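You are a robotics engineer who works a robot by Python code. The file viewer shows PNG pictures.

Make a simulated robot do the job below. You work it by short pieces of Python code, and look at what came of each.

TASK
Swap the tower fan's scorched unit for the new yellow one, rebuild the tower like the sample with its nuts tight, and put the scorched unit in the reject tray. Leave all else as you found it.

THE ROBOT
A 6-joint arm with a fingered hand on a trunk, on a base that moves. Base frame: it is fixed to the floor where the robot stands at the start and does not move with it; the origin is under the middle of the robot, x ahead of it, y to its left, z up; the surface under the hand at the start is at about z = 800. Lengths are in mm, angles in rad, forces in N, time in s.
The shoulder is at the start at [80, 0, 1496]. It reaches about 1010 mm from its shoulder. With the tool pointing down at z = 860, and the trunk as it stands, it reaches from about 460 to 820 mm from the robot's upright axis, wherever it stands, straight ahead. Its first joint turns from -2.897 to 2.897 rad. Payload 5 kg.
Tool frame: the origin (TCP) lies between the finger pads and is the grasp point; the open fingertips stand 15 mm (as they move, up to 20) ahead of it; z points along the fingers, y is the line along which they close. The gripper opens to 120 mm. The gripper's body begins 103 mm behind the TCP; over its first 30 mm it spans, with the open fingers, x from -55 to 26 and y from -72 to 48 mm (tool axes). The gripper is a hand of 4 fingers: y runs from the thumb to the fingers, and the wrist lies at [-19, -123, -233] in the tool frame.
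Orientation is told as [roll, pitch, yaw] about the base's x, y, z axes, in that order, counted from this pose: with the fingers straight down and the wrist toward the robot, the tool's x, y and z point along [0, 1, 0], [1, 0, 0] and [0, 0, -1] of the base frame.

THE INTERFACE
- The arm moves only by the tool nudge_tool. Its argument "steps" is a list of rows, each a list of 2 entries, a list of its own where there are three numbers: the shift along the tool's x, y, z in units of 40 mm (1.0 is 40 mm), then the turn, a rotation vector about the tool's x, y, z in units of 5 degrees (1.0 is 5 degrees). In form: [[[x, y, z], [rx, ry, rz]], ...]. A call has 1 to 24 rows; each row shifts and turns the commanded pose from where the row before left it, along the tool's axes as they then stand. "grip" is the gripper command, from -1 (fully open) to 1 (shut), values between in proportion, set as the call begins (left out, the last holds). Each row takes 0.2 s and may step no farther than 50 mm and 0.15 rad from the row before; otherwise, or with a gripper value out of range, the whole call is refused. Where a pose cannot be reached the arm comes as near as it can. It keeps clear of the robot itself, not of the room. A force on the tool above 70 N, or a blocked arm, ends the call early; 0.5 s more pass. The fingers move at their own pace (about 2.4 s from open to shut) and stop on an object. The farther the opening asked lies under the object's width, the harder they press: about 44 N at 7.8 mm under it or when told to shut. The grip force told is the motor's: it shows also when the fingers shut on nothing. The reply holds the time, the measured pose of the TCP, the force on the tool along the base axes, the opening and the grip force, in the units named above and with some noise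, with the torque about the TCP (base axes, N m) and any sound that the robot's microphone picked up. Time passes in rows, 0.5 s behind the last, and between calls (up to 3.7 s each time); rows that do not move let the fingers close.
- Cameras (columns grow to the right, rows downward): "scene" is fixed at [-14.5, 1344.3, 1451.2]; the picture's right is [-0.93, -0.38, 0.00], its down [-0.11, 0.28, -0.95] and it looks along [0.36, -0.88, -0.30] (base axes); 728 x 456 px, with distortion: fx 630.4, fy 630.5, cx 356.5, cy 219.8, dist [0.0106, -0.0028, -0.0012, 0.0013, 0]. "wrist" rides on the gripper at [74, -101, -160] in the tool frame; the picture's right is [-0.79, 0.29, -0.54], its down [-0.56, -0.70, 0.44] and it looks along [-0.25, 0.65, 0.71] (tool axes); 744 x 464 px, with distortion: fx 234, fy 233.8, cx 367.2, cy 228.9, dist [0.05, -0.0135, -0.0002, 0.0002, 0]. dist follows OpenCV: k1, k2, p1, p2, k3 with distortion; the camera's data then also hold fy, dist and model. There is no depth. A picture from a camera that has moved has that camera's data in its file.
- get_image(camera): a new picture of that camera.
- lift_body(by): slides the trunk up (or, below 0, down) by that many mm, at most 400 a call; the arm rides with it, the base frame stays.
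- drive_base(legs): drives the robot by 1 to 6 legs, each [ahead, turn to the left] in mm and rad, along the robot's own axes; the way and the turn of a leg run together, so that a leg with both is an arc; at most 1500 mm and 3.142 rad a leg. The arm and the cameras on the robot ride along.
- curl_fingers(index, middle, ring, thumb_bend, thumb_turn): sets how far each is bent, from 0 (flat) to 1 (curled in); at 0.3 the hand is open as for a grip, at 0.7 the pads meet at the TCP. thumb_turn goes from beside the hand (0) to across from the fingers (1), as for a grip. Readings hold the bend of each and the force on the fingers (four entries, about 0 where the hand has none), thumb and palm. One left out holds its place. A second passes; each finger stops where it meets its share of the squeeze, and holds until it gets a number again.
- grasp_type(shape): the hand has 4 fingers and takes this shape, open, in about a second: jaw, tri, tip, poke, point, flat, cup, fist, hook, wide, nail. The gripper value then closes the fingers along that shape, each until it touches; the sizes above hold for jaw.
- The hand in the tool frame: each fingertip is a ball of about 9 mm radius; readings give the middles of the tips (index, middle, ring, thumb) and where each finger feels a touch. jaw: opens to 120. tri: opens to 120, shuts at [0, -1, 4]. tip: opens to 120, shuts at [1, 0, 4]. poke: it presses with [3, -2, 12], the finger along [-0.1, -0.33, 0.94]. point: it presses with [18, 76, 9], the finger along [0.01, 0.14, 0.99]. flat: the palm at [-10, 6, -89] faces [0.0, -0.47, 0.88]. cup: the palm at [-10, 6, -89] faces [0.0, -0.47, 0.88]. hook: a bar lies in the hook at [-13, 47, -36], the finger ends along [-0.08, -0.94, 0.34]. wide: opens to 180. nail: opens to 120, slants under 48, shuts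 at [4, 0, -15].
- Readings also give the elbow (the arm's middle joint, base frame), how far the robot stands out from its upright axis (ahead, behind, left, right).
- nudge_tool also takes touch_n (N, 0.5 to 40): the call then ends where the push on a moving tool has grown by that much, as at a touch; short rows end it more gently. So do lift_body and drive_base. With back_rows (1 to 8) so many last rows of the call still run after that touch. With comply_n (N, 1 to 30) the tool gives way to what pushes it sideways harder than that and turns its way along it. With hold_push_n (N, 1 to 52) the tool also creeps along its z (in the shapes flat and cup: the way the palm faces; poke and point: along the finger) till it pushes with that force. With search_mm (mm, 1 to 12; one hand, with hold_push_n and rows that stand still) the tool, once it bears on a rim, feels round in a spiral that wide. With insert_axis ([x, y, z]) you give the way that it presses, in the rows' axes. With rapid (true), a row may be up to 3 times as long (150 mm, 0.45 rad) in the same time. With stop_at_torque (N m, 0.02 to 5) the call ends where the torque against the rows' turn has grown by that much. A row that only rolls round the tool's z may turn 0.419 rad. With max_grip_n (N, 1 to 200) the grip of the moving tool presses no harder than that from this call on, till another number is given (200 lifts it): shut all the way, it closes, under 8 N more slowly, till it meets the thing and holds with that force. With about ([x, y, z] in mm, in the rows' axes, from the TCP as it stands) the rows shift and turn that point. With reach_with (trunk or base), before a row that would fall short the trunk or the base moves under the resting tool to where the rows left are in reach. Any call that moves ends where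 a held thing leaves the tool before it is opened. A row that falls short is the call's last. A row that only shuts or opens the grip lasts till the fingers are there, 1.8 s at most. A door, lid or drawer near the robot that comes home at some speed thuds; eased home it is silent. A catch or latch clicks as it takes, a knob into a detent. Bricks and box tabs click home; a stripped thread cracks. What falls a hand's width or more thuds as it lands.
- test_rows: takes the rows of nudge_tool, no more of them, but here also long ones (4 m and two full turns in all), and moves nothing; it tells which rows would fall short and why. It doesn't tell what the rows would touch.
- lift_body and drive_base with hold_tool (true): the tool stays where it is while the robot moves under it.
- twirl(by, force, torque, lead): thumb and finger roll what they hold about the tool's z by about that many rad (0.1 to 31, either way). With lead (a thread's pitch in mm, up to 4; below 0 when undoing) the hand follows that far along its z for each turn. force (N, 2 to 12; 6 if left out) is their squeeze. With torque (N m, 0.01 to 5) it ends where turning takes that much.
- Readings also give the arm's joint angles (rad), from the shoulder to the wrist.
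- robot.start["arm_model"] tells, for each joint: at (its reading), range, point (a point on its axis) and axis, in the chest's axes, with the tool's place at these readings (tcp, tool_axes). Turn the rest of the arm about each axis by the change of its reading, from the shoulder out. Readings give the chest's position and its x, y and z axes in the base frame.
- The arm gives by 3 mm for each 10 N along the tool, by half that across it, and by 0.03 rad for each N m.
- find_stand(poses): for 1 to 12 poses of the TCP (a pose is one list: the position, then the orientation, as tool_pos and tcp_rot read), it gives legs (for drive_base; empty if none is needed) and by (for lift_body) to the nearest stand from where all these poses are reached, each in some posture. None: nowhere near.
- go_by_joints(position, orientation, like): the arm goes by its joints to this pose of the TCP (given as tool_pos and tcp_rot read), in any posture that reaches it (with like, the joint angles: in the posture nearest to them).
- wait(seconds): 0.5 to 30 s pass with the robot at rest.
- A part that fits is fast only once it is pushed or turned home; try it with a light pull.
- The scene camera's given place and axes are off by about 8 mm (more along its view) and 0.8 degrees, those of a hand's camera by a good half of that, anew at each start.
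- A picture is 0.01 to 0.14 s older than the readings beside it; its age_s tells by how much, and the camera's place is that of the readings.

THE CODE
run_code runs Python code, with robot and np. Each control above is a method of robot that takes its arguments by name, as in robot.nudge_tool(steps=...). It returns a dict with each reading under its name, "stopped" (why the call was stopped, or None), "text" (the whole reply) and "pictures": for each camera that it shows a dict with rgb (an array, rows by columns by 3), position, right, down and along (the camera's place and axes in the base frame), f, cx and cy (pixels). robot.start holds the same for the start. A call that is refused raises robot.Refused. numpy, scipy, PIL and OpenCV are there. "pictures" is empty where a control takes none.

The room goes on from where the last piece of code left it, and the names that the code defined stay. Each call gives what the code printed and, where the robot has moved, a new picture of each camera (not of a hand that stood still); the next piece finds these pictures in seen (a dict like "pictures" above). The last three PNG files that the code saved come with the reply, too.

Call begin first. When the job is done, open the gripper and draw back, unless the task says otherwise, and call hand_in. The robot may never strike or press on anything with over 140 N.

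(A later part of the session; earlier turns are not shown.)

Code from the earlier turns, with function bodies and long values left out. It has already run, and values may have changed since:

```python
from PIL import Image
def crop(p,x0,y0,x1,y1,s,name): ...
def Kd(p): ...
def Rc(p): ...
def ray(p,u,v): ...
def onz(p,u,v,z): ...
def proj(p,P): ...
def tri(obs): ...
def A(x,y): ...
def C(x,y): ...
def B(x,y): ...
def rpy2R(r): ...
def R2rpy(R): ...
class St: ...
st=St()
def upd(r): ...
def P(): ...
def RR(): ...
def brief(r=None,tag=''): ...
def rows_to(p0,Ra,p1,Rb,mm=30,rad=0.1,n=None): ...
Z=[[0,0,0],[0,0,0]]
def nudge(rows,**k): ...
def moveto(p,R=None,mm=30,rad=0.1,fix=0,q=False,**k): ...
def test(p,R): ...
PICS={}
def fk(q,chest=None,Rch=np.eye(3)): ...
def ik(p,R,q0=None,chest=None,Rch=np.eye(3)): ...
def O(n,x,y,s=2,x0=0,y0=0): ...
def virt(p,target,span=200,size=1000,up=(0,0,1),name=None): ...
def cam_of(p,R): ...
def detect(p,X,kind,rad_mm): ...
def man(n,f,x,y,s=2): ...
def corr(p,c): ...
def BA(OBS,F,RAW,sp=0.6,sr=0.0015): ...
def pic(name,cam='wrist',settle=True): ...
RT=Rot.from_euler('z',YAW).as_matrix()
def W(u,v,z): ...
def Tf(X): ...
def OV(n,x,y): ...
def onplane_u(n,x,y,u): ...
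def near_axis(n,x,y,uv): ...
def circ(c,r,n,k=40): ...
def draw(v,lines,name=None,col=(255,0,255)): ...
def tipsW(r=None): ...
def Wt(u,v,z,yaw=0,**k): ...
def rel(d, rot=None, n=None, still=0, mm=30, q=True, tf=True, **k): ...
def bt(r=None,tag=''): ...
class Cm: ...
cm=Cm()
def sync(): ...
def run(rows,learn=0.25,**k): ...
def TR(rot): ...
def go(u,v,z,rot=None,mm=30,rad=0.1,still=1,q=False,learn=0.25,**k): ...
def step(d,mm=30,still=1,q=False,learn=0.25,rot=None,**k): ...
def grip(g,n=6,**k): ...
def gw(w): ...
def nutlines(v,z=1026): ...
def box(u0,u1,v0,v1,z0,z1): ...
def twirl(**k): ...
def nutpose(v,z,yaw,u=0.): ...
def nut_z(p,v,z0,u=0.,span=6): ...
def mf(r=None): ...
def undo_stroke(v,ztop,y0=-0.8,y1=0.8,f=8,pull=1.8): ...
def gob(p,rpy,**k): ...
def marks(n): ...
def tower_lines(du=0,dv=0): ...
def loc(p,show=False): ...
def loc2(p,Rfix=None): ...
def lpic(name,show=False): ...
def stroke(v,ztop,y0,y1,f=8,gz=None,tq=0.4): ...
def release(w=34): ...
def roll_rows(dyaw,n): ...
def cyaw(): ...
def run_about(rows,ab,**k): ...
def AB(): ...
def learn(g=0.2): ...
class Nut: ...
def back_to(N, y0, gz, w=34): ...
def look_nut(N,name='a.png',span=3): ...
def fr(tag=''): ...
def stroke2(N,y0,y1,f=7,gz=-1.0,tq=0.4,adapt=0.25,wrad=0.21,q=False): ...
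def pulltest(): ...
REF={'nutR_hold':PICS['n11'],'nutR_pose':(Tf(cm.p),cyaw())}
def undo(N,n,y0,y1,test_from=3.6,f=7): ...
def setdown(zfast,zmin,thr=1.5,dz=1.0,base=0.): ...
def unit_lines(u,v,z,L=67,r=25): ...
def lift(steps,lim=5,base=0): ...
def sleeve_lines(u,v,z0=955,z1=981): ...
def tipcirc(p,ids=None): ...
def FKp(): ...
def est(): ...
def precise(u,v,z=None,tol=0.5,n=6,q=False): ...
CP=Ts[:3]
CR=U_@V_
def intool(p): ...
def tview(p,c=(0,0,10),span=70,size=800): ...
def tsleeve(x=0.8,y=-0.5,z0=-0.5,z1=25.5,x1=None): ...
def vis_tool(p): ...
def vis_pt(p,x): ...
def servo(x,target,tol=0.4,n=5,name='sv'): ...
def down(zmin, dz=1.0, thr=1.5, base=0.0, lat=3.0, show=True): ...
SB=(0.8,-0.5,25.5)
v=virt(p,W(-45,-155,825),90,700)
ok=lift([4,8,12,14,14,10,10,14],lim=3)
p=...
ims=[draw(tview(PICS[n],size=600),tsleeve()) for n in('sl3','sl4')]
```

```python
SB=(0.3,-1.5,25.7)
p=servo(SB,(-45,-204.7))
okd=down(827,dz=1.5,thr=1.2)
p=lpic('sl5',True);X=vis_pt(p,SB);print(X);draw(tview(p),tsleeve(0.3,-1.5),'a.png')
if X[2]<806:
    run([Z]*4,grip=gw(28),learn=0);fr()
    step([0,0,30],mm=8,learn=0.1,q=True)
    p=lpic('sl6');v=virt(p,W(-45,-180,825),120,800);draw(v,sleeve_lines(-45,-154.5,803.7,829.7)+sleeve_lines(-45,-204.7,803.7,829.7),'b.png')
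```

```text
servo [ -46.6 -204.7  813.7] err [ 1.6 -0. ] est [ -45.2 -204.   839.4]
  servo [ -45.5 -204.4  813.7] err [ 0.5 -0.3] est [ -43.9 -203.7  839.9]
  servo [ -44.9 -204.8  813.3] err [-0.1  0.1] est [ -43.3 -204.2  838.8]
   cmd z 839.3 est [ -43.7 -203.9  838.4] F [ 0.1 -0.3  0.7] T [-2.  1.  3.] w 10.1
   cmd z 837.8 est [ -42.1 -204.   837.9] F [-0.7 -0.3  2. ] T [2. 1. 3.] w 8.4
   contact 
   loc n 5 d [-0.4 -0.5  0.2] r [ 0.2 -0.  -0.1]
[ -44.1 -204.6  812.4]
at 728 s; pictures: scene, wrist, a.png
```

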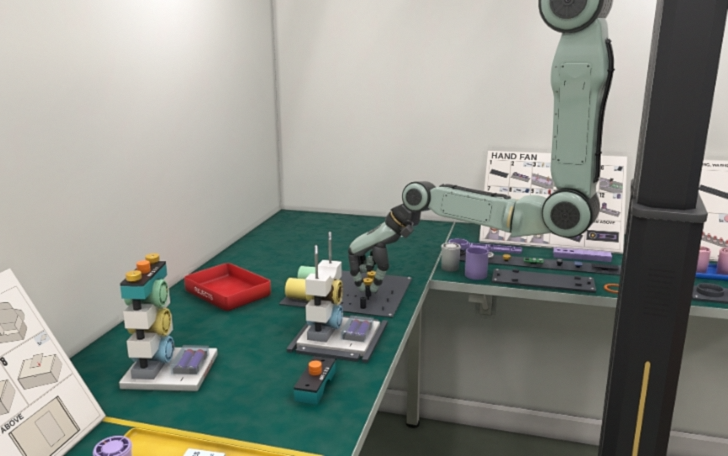

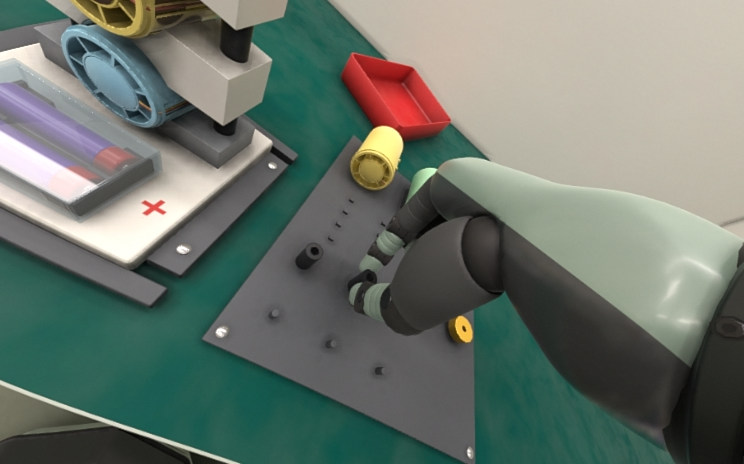

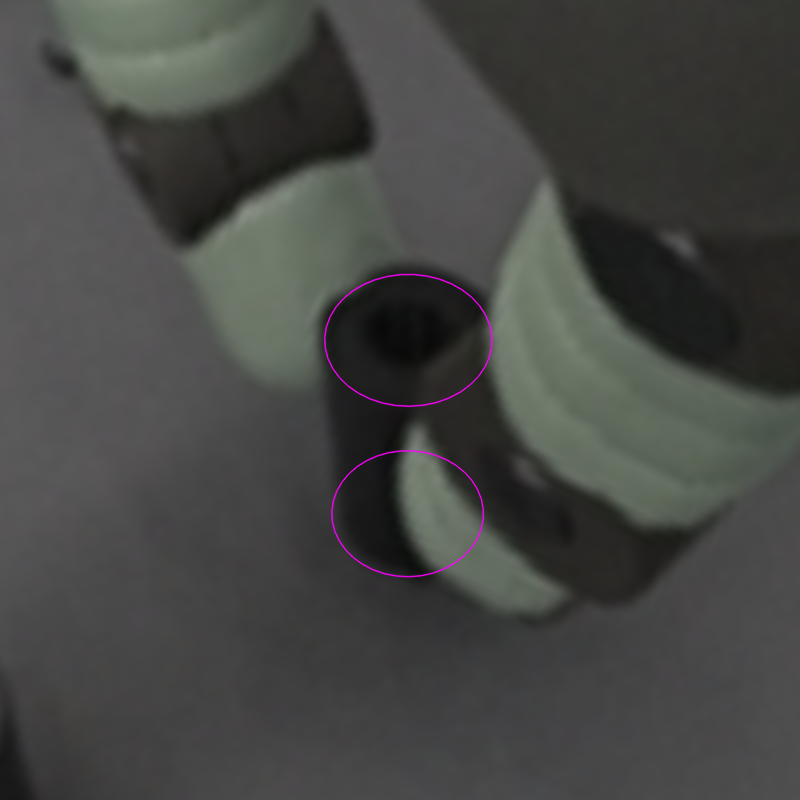

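```python
step([-1.0,0,0.6],learn=0,still=2);print(mf())
p=servo(SB,(-45.3,-204.7),tol=0.35)
okd=down(827,dz=0.8,thr=1.4)
p=lpic('sl5',True);X=vis_pt(p,SB);print(X);draw(tview(p),tsleeve(0.3,-1.5),'a.png')
if X[2]<806:
    run([Z]*4,grip=gw(28),learn=0);fr()
    step([0,0,30],mm=8,learn=0.1,q=True)
    p=lpic('sl6');v=virt(p,W(-45,-180,825),120,800);draw(v,sleeve_lines(-45,-154.5,803.7,829.7)+sleeve_lines(-45,-204.7,803.7,829.7),'b.png')
```

```text
uvz -42.6 -205.5 838.1 rot 0.002 0.003 -0.000 F 0.3 -0.3 2.7 T 0.02 -0.05 0.03 w 8.5 gf 6.0 
[0.1 0.2 3.1]
  servo [ -44.8 -204.8  812.1] err [-0.5  0.1] est [ -42.9 -204.4  837.9]
  servo [ -44.9 -204.8  812.1] err [-0.4  0.1] est [ -42.9 -204.4  837.9]
  servo [ -46.3 -204.2  812.1] err [ 1.  -0.5] est [ -45.1 -203.7  836.9]
  servo [ -45.1 -204.8  812.2] err [-0.2  0.1] est [ -43.2 -203.9  837.4]
   cmd z 837.6 est [ -43.4 -204.   836.8] F [-0.2 -0.1  2.4] T [ 1. -0.  3.] w 8.5
   contact 
   loc n 5 d [-0.1  0.8 -0.8] r [ 1.3 -0.  -0.2]
[ -45.2 -204.9  811.8]
at 734 s; pictures: scene, wrist, a.png
```

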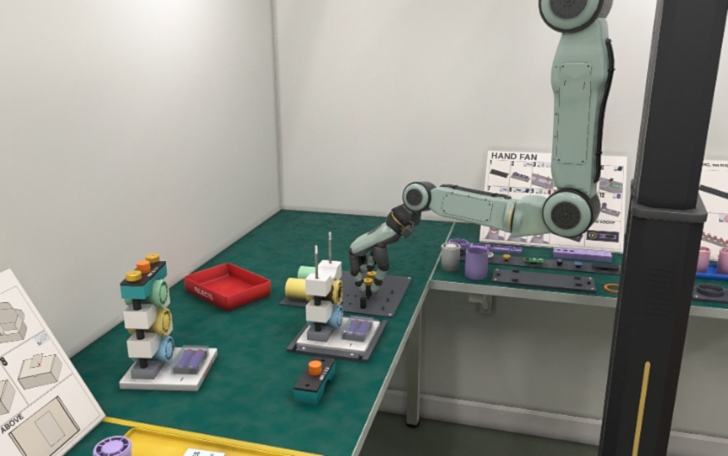

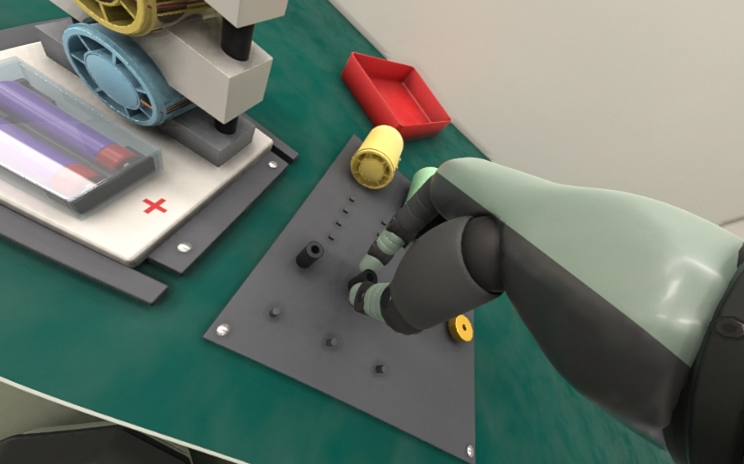

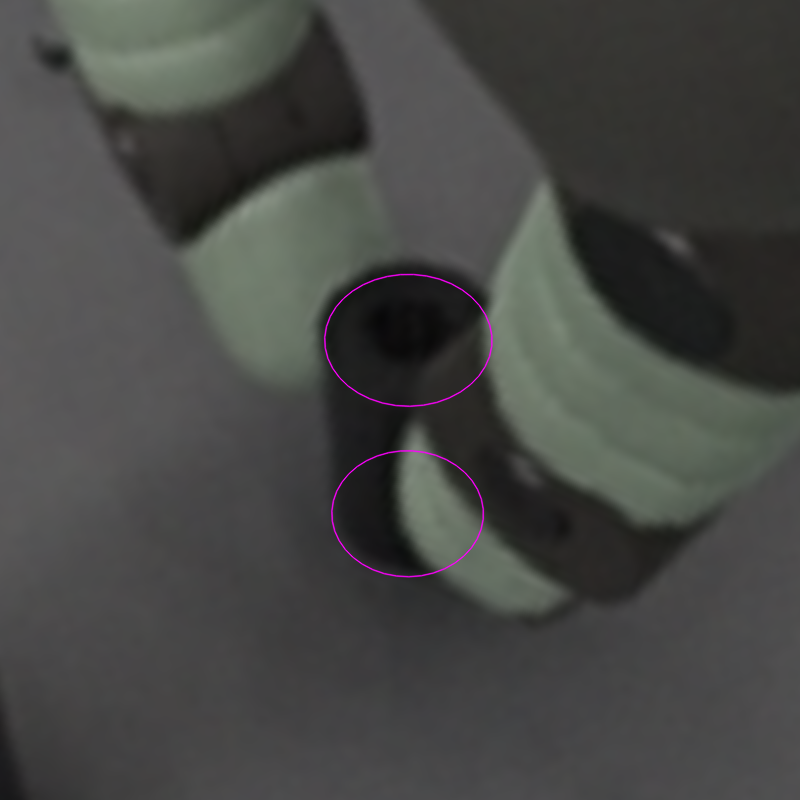

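```python
def try_insert(x,target,offs,ztop,depth=3.0,thr=1.3,base=0.,tol=0.35):
    # ztop: seen height of the point x at first contact
    for o in offs:
        p=lpic('sv');X=vis_pt(p,x)
        step([target[0]+o[0]-X[0],target[1]+o[1]-X[1],ztop+2.0-X[2]],q=True,learn=0,mm=3)
        for i in range(3):
            p=lpic('sv');X=vis_pt(p,x);e=np.array(target)+o-X[:2]
            if np.linalg.norm(e)<tol: break
            step([*(e*0.85),0],q=True,learn=0)
        for i in range(10):
            r=step([0,0,-0.9],still=2,learn=0,q=True);f=mf()
            if f[2]-base>thr or r['stopped']: break
            if est()[2]-x[2]<ztop-depth-0.5: break
        p=lpic('sv');X=vis_pt(p,x);print('try',o,'at',X,'F',f,r['stopped'] or '')
        if X[2]<ztop-depth+0.8 and f[2]-base<=thr+1: return True
        step([0,0,2.0],q=True,learn=0)
    return False
step([0,0,3],learn=0);p=lpic('sl7');draw(tview(p),tsleeve(0.3,-1.5),'a.png')
ok=try_insert(SB,(-45,-204.7),[(0.7,-0.8),(-0.3,-0.9),(-0.7,0.7),(0.5,0.9),(1.5,0)],812)
print(ok)
```

```text
uvz -42.9 -203.8 838.7 rot 0.001 0.003 0.001 F -0.6 -0.8 -0.1 T 0.03 -0.02 0.00 w 8.6 gf 3.6 
try (0.7, -0.8) at [ -44.4 -206.9  811.2] F [-0.3  0.4  2.1] 
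try (-0.3, -0.9) at [ -46.3 -205.4  811.1] F [ 0.5 -0.1  1.3] 
try (-0.7, 0.7) at [ -44.7 -203.9  811. ] F [-0.3 -0.   1.5] 
try (0.5, 0.9) at [ -43.1 -203.4  810.9] F [-0.4  0.4  2.6] 
try (1.5, 0) at [ -43.6 -203.7  808.7] F [0.2 0.  0.1] 
True
at 775 s; pictures: scene, wrist, a.png
```

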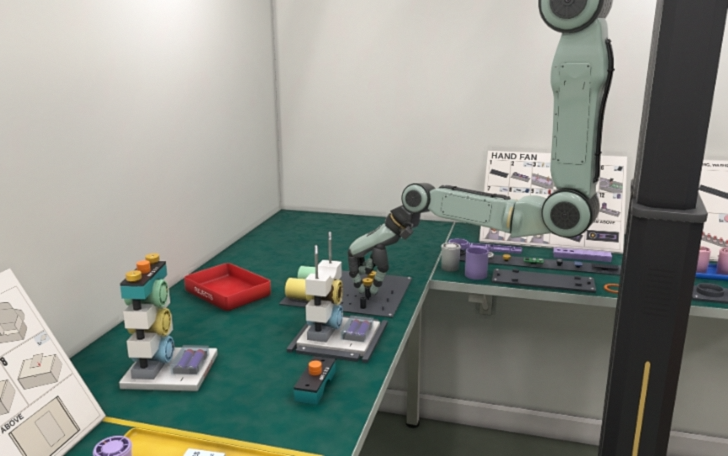

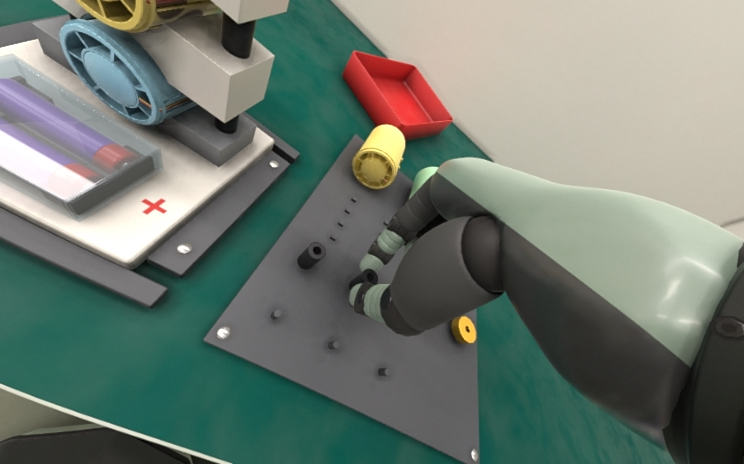

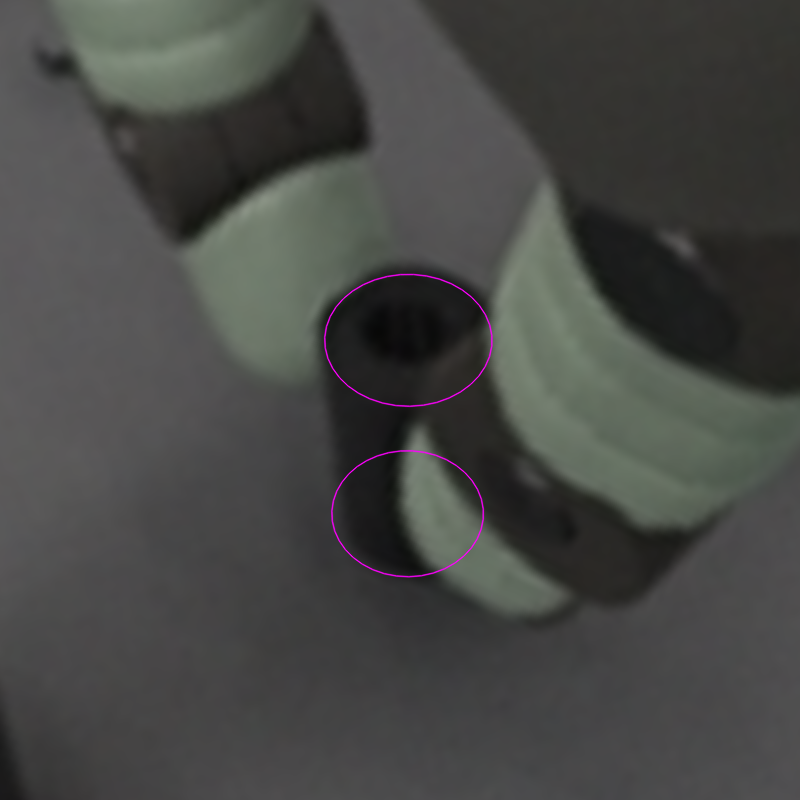

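```python
draw(tview(PICS['sv']),tsleeve(0.3,-1.5),'a.png')
okd=down(824,dz=1.0,thr=1.4)
p=lpic('sl5',True);X=vis_pt(p,SB);print(X);draw(tview(p),tsleeve(0.3,-1.5),'b.png');
```

```text
cmd z 834.8 est [ -42.  -202.8  833.1] F [-0.3 -0.1 -0.4] T [2. 3. 0.] w 10.9
   cmd z 833.8 est [ -42.2 -204.4  830.6] F [-0.2 -0.  -0.3] T [-5. -3. -1.] w 10.9
   cmd z 832.8 est [ -41.9 -204.4  830.5] F [ 0.2 -0.2  0. ] T [ 1.  1. -2.] w 10.9
   cmd z 831.8 est [ -41.7 -204.2  830.6] F [0.1 0.5 0.3] T [2. 1. 0.] w 10.9
   cmd z 830.8 est [ -41.7 -204.3  830. ] F [ 0.  -0.1 -0.2] T [-2.  0. -2.] w 10.9
   cmd z 829.8 est [ -42.4 -204.3  828.4] F [ 0.3  0.  -0.2] T [1. 2. 1.] w 10.9
   cmd z 828.8 est [ -41.9 -204.7  827.6] F [ 0.1 -0.1  0. ] T [4. 4. 0.] w 10.9
   cmd z 827.8 est [ -42.8 -203.6  826.6] F [ 0.4 -0.9  0.3] T [0. 0. 4.] w 10.9
   cmd z 826.8 est [ -41.6 -204.1  826.3] F [-0.6 -1.1  2. ] T [-3.  0.  1.] w 9.1
   contact 
   loc n 4 d [-0.6 -0.9  0.5] r [-0.1  0.  -0.1]
[ -43.3 -204.1  800.7]
at 782 s; pictures: scene, wrist, a.png, b.png
```

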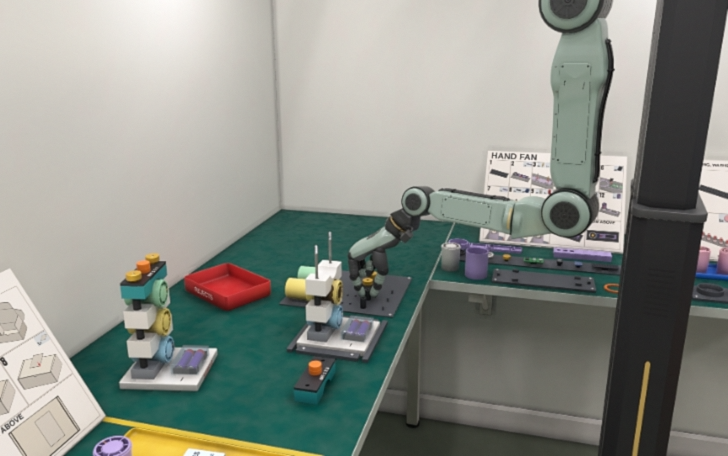

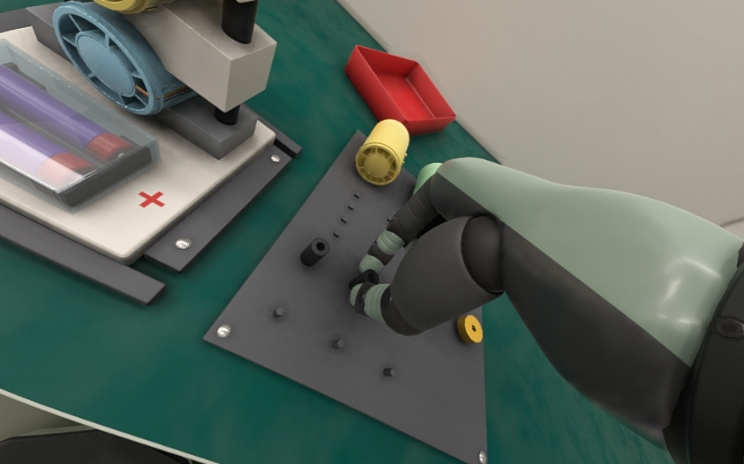

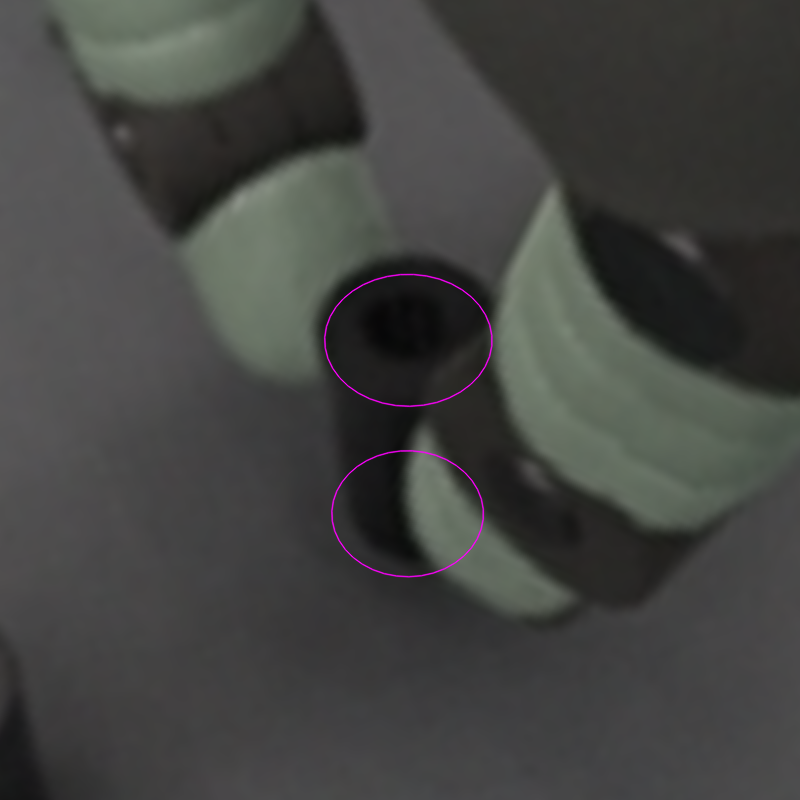

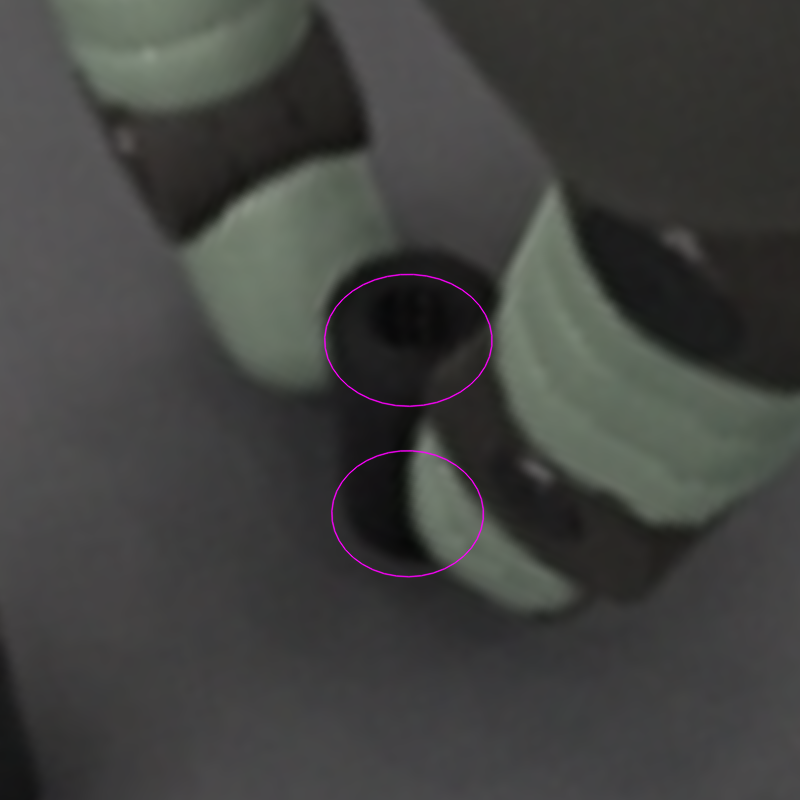

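```python
step([0,0,0.6],learn=0,q=True)
run([Z]*4,grip=gw(28),learn=0);fr()
step([0,0,35],mm=8,learn=0.1,q=True)
p=lpic('sl6');v=virt(p,W(-45,-180,825),120,800);draw(v,sleeve_lines(-45,-154.5,803.7,829.7)+sleeve_lines(-45,-204.7,803.7,829.7),'a.png')
go(-44,-205,1000,learn=0.05,q=True)
gob([540,30,1000],[0,-0.4,0.35],learn=0.05)
gob([530,45,925],[0,-0.6,0.45],learn=0.05)
p=lpic('sp0',True);v=virt(p,W(0,0,935),200,1100)
draw(v,box(-21.3,21.3,-57.7,57.3,921,955)+[circ(W(-21.3,0,z),25.5,RT[:,0]) for z in(909.5,968)],'b.png');
```

```text
w 27.6 gf 0.0 ff [0.0, 0.0, 0.0, 0.0, 0.0, 0.0] tips [0.7, 23.0, 5.0] [0.0, -24.6, 3.1] touch None F [0.1 0.1 0.1] T [0.0, 0.01, -0.02] t 785.3
  cmd mismatch [ 2.3 -5.4 25.2]
   loc n 4 d [ 1.8  1.6 -0.7] r [-0.1 -0.   0.1]
at 791 s; pictures: scene, wrist, a.png, b.png
```

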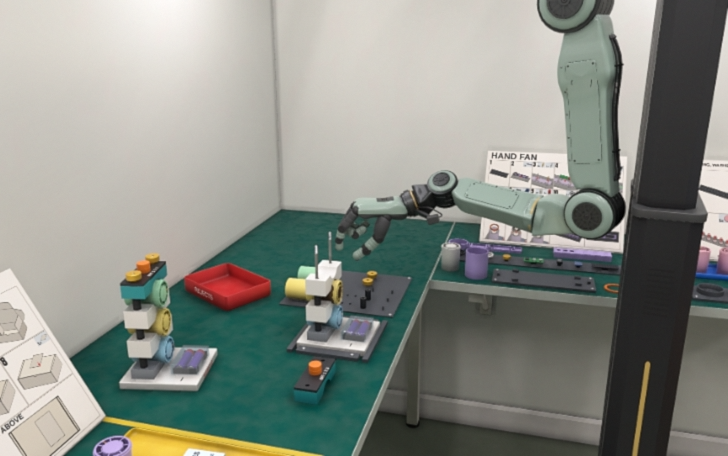

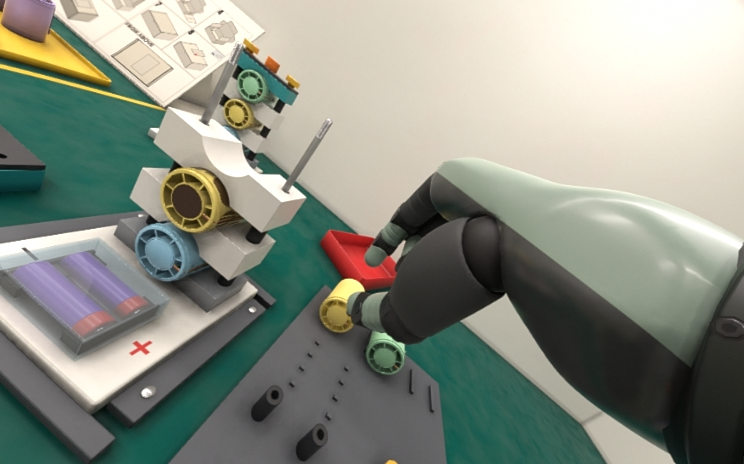

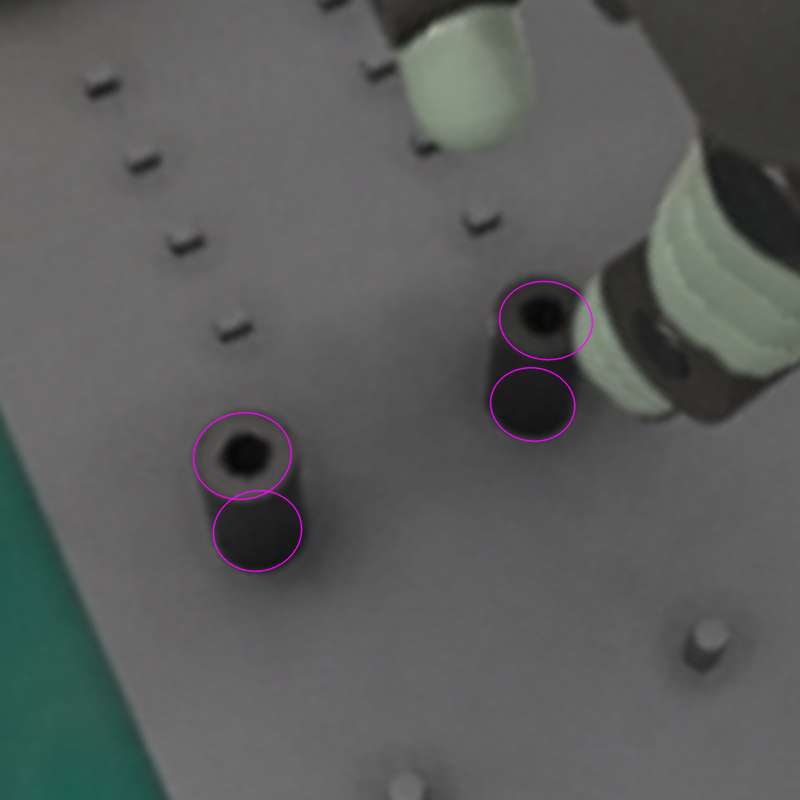

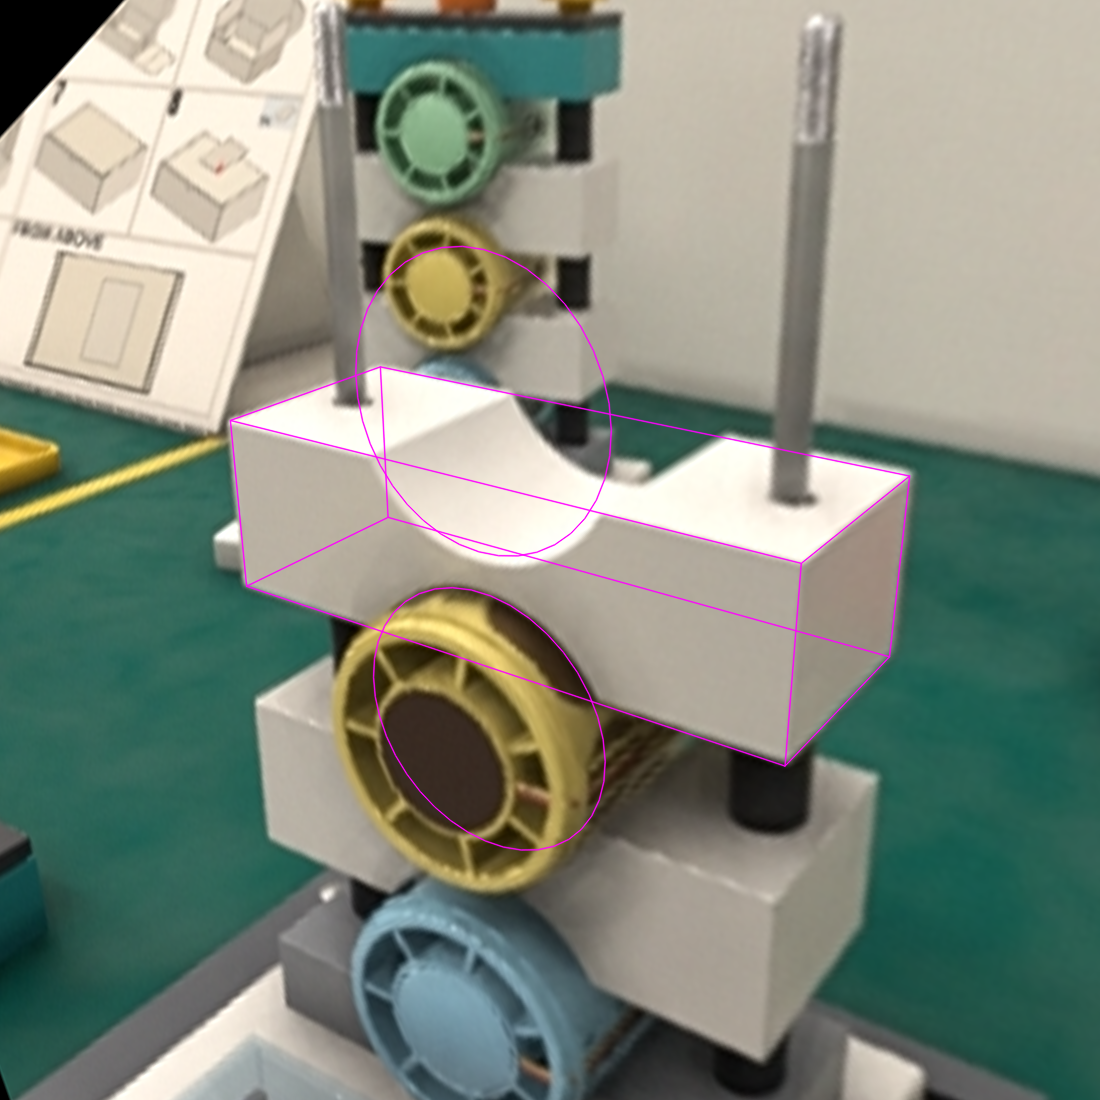

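```python
print(st.r['text'][-300:]);sync()
gob([540,30,1000],[0,-0.4,0.35],learn=0);print(Tf(P())-Tf(cm.p));upd(robot.wait(seconds=0.5));sync()
gob([540,30,1075],[0,-0.2,0.25],learn=0.3)
go(2,-32.5,1075,(0,0,0),learn=0.3)
r=upd(robot.grasp_type(shape='tri'));run([Z]*5,grip=gw(62),learn=0.2)
go(2,-32.5,1040,(0,0,0),mm=10,learn=0.3)
go(2,-32.5,975,(0,0,0),mm=8,touch_n=3,learn=0.2);fr()
go(2,-32.5,955,(0,0,0),mm=4,touch_n=3,learn=0.2);fr()
p=lpic('sp1',True);v=virt(p,W(0,-10,975),200,1000);draw(v,tipcirc(p),'a.png');
```

```text
4, 0.0, 1.953, 0.904, -0.819, -1.004]
elbow: [7.2, 24.9, 1095.0]
trunk travel left (down, up): [-775.0, 65.0]
robot x, y, heading: [-1.6, -0.8, -0.001]
stands out: [572.0, 296.0, 338.0, 338.0]
chest position: [-0.6, -0.1, 1495.0]
chest axes: [[1.0, 0.0, -0.0001], [0.0, 1.0, 0.0], [0.0001, 0.0, 1.0]]
[ 1.4 -0.9  0.1]
  cmd mismatch [-4.   0.9  0.1]
 uvz -2.0 -31.6 1075.1 rot -0.005 -0.002 0.005 F 0.5 0.5 -0.7 T 0.03 -0.03 0.00 w 27.6 gf 0.0 
 uvz 2.7 -31.8 1037.7 rot -0.005 0.000 0.007 F -0.7 -0.8 0.1 T -0.02 0.03 0.00 w 61.9 gf 0.1 
 uvz 2.8 -31.7 974.8 rot -0.000 0.003 -0.000 F 0.2 0.2 0.4 T 0.00 0.04 0.04 w 61.9 gf 0.1 
 w 61.9 gf 0.1 ff [0.1, 0.0, 0.0, 0.0, 0.0, 0.0] tips [11.3, 40.0, 4.8] [0.3, -40.9, 4.5] touch None F [0.2 0.2 0.4] T [0.0, 0.04, 0.04] t 803.2
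 uvz 3.3 -32.0 956.0 rot -0.000 0.003 -0.000 F 0.4 0.4 0.5 T -0.01 -0.02 0.01 w 61.9 gf 0.0 
 w 61.9 gf 0.0 ff [0.0, 0.0, 0.1, 0.0, 0.1, 0.0] tips [11.3, 40.0, 4.8] [0.3, -40.9, 4.5] touch None F [0.4 0.4 0.5] T [-0.01, -0.02, 0.01] t 804.6
   loc n 5 d [-0.3  0.5  0.4] r [ 0.1  0.1 -0.2]
at 805 s; pictures: scene, wrist, a.png
```

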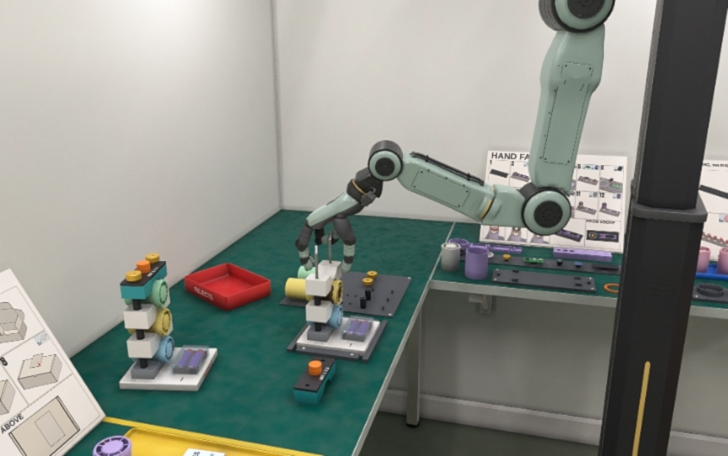

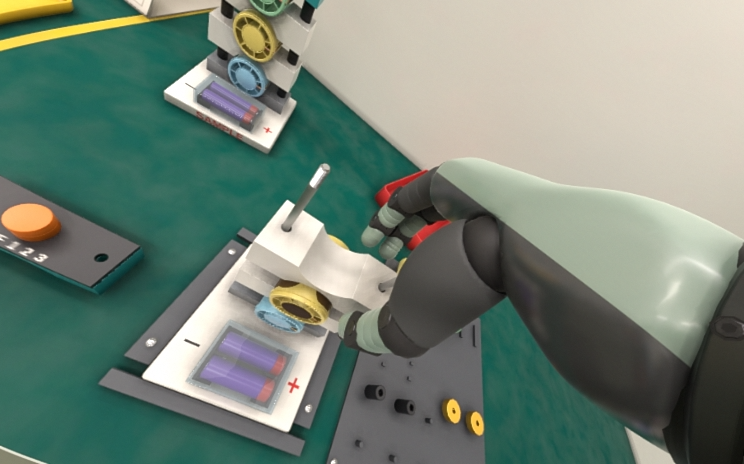

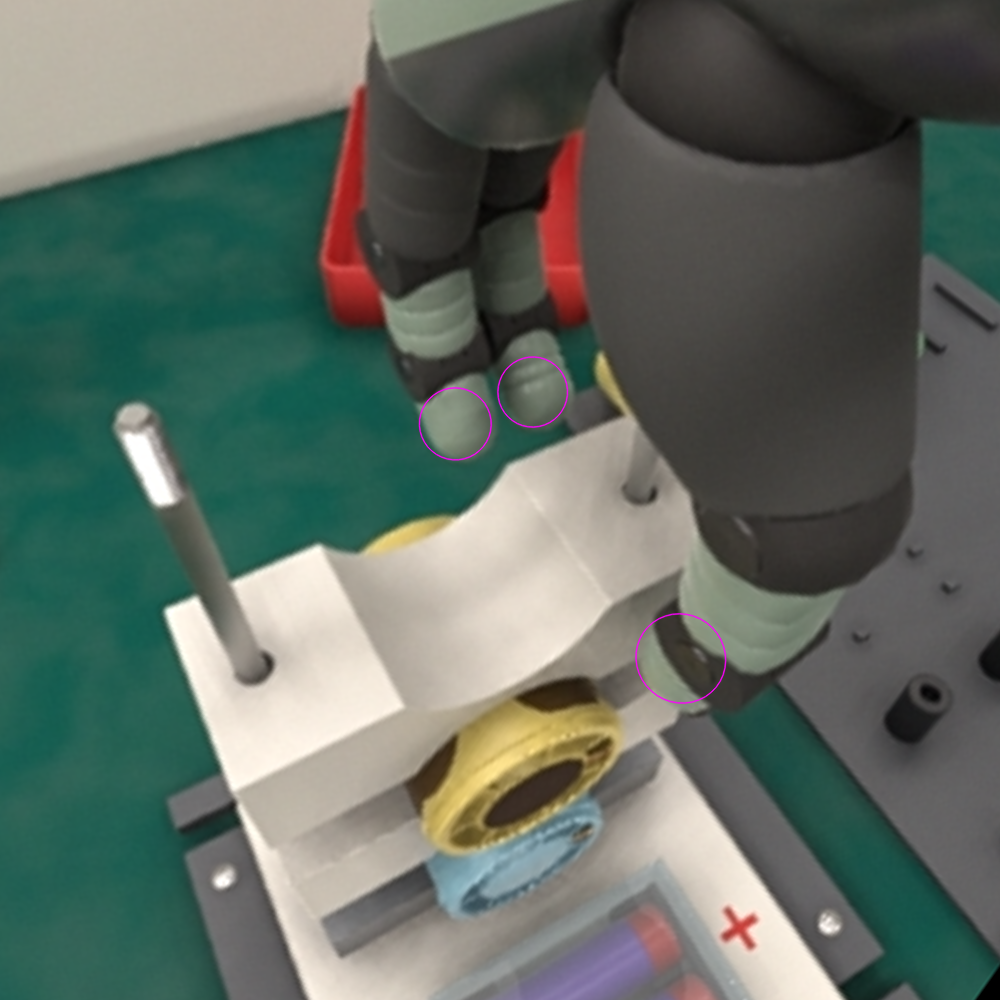

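```python
go(1.5,-32.8,945.5,(0,0,0),mm=3,touch_n=3,learn=0.2);fr()
p=servo((0,-0.8,0),(0,-33),tol=0.5)
r=run([Z]*6,grip=1,max_grip_n=7,learn=0);fr()
r=run([Z]*4,grip=1,max_grip_n=16,learn=0);fr();print(est())
p=lpic('sp2',True);v=virt(p,W(0,-10,955),160,1000);draw(v,tipcirc(p),'a.png');REF['sp_grip']=(p,est());print(vis_pt(p,(0,0,0)))
```

```text
uvz 3.5 -34.1 945.7 rot -0.000 0.003 -0.000 F 0.4 0.2 -0.8 T -0.01 -0.01 0.04 w 61.9 gf 0.1 
 w 61.9 gf 0.1 ff [0.1, 0.1, 0.0, 0.0, 0.0, 0.0] tips [11.3, 40.0, 4.8] [0.3, -40.9, 4.5] touch None F [ 0.4  0.2 -0.8] T [-0.01, -0.01, 0.04] t 806.2
  servo [  1.5 -34.4 945.7] err [-1.5  1.4] est [  2.1 -34.2 945.9]
  servo [  0.  -32.3 946.7] err [-0.  -0.7] est [  0.2 -32.1 947.4]
  servo [  0.1 -32.2 945.6] err [-0.1 -0.8] est [  0.1 -31.8 945.1]
  servo [ -0.7 -33.5 945.4] err [0.7 0.5] est [ -0.6 -33.  945.6]
  servo [  0.5 -33.2 946.4] err [-0.5  0.2] est [  0.8 -32.8 946.9]
 w 39.9 gf 7.0 ff [3.6, 3.5, 0.0, 0.0, 6.5, 0.1] tips [11.2, 28.7, 4.7] [-0.7, -31.8, 3.6] touch [[10.3, 21.1, 5.3], [-11.2, 20.8, 4.3], None, [-0.5, -22.7, 2.5]] F [ 0.7 -0.1  0.1] T [0.02, -0.02, 0.03] t 813.4
 w 37.4 gf 16.1 ff [7.9, 7.5, 0.1, 0.0, 14.9, 0.0] tips [11.2, 28.7, 4.7] [0.5, -30.1, 3.5] touch [[10.8, 21.0, 5.0], [-10.6, 21.2, 5.4], None, [-0.2, -22.8, 3.3]] F [ 0.4 -0.  -0.1] T [0.01, -0.03, 0.01] t 814.3
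[  0.9 -32.8 946.9]
   loc n 5 d [-0.3 -0.3  0.7] r [-0.3  0.2  1.9]
[  1.4 -33.2 946.3]
at 815 s; pictures: scene, wrist, a.png
```

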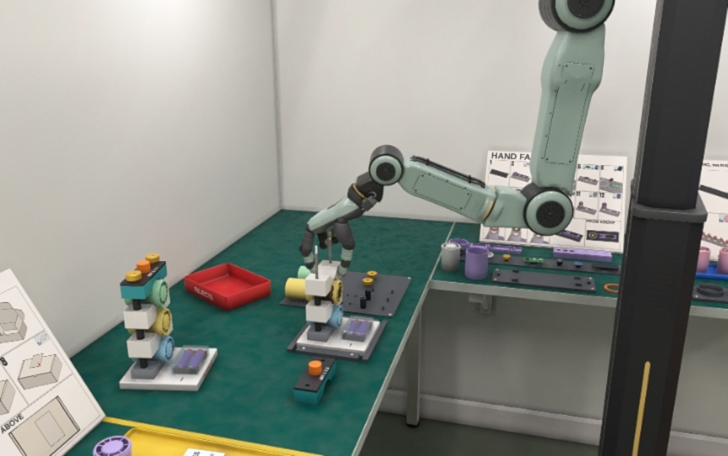

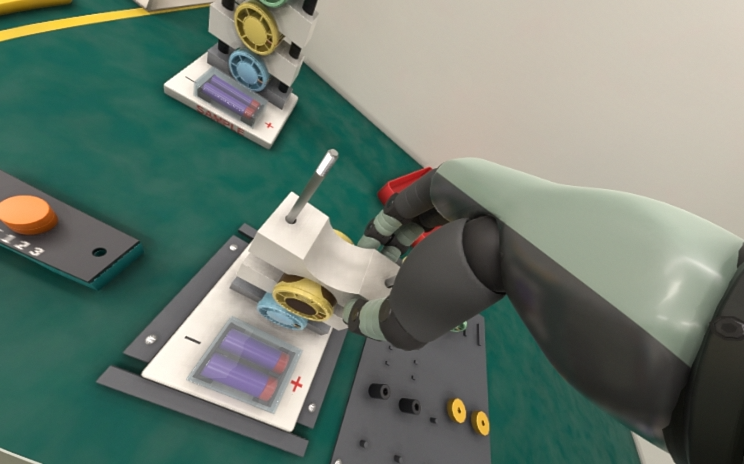

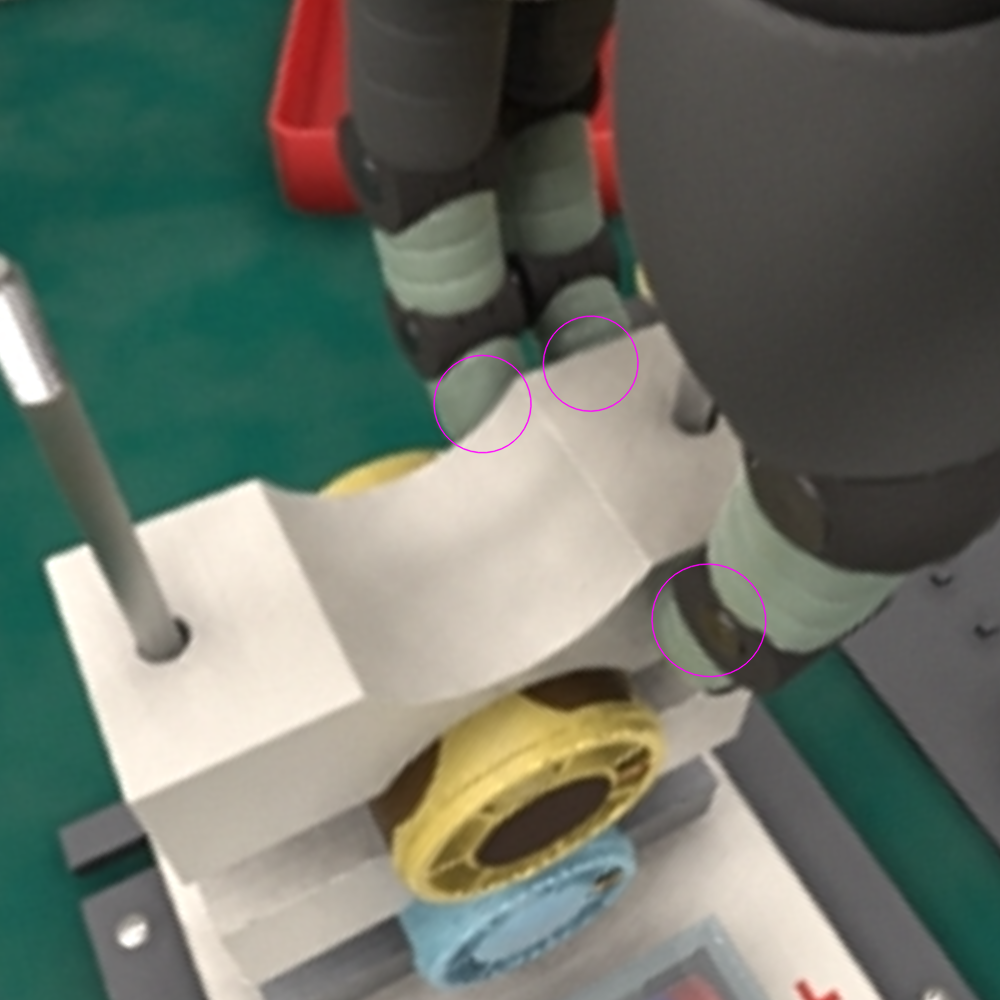

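```python
def lift2(steps,lim=5,base=0):
    for d in steps:
        f=mf();lat=np.where(np.abs(f[:2])>0.8,np.clip(f[:2]*0.3,-0.6,0.6),0)
        r=step([lat[0],lat[1],d],mm=2.5,still=3,learn=0,q=True);print('cmd',Tf(cm.p),'est',est(),'F',mf(),'T',np.round(100*RT.T@np.array(r['wrist_torque'])),'w',r['width'],r['stopped'] or '')
        if mf()[2]<-lim or r['stopped'] or np.linalg.norm(mf()[:2])>5: return False
    return True
ok=lift2([3,4,5,8,10,10])
p=lpic('sp3',True);v=virt(p,vis_tool(p)[0]+RT@np.array([0,25,8]),160,900);draw(v,tipcirc(p),'a.png')
if ok: ok=lift2([12,12,12,12,12])
p=lpic('sp4',True);v=virt(p,vis_tool(p)[0]+RT@np.array([0,25,8]),160,900);draw(v,tipcirc(p),'b.png');
```

```text
cmd [  1.1 -32.7 948.5] est [  0.9 -32.5 948.5] F [ 1.9  0.4 -1.5] T [-5. -5.  1.] w 37.3 
cmd [  1.7 -32.7 952.5] est [  0.9 -32.7 953.3] F [-0.3  0.9 -1. ] T [-1.  0.  1.] w 37.3 
cmd [  1.7 -32.5 957.5] est [  0.6 -33.  957.5] F [-0.2  0.7 -0.7] T [-4.  1.  2.] w 37.4 
cmd [  1.7 -32.5 965.5] est [  0.8 -32.5 967. ] F [-0.2  1.8 -0.9] T [ 2. -3.  2.] w 37.4 
cmd [  1.7 -31.9 975.5] est [  0.9 -30.7 977.4] F [-0.8 -0.5 -0.5] T [-5.  1. -1.] w 37.4 
cmd [  1.7 -31.9 985.5] est [  0.6 -31.9 986.1] F [ 0.3  0.2 -0.7] T [-1.  1. -3.] w 37.4 
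   loc n 6 d [ 0.1 -0.7  0.9] r [-0.3 -0.1  0.8]
cmd [  1.7 -31.9 997.5] est [  0.8 -32.5 997.3] F [ 1.   2.2 -1.5] T [-2. -3.  1.] w 37.4 
cmd [   2.   -31.3 1009.5] est [   0.8  -32.1 1009. ] F [-0.1  0.9 -0.6] T [-4. -2.  0.] w 37.4 
cmd [   2.   -31.1 1021.5] est [   1.8  -31.  1022.3] F [-0.1  0.1 -0.3] T [-3. -5. -2.] w 36.9 
cmd [   2.   -31.1 1033.5] est [   1.4  -32.1 1033.5] F [ 0.2  0.1 -0.6] T [-4.  3.  1.] w 36.8 
cmd [   2.   -31.1 1045.5] est [   0.9  -31.5 1045.8] F [ 0.1 -0.1 -0.8] T [-3. -1.  1.] w 36.8 
   loc n 6 d [-1.3 -0.2 -0.4] r [-0.4  0.8  1.8]
at 833 s; pictures: scene, wrist, a.png, b.png
```

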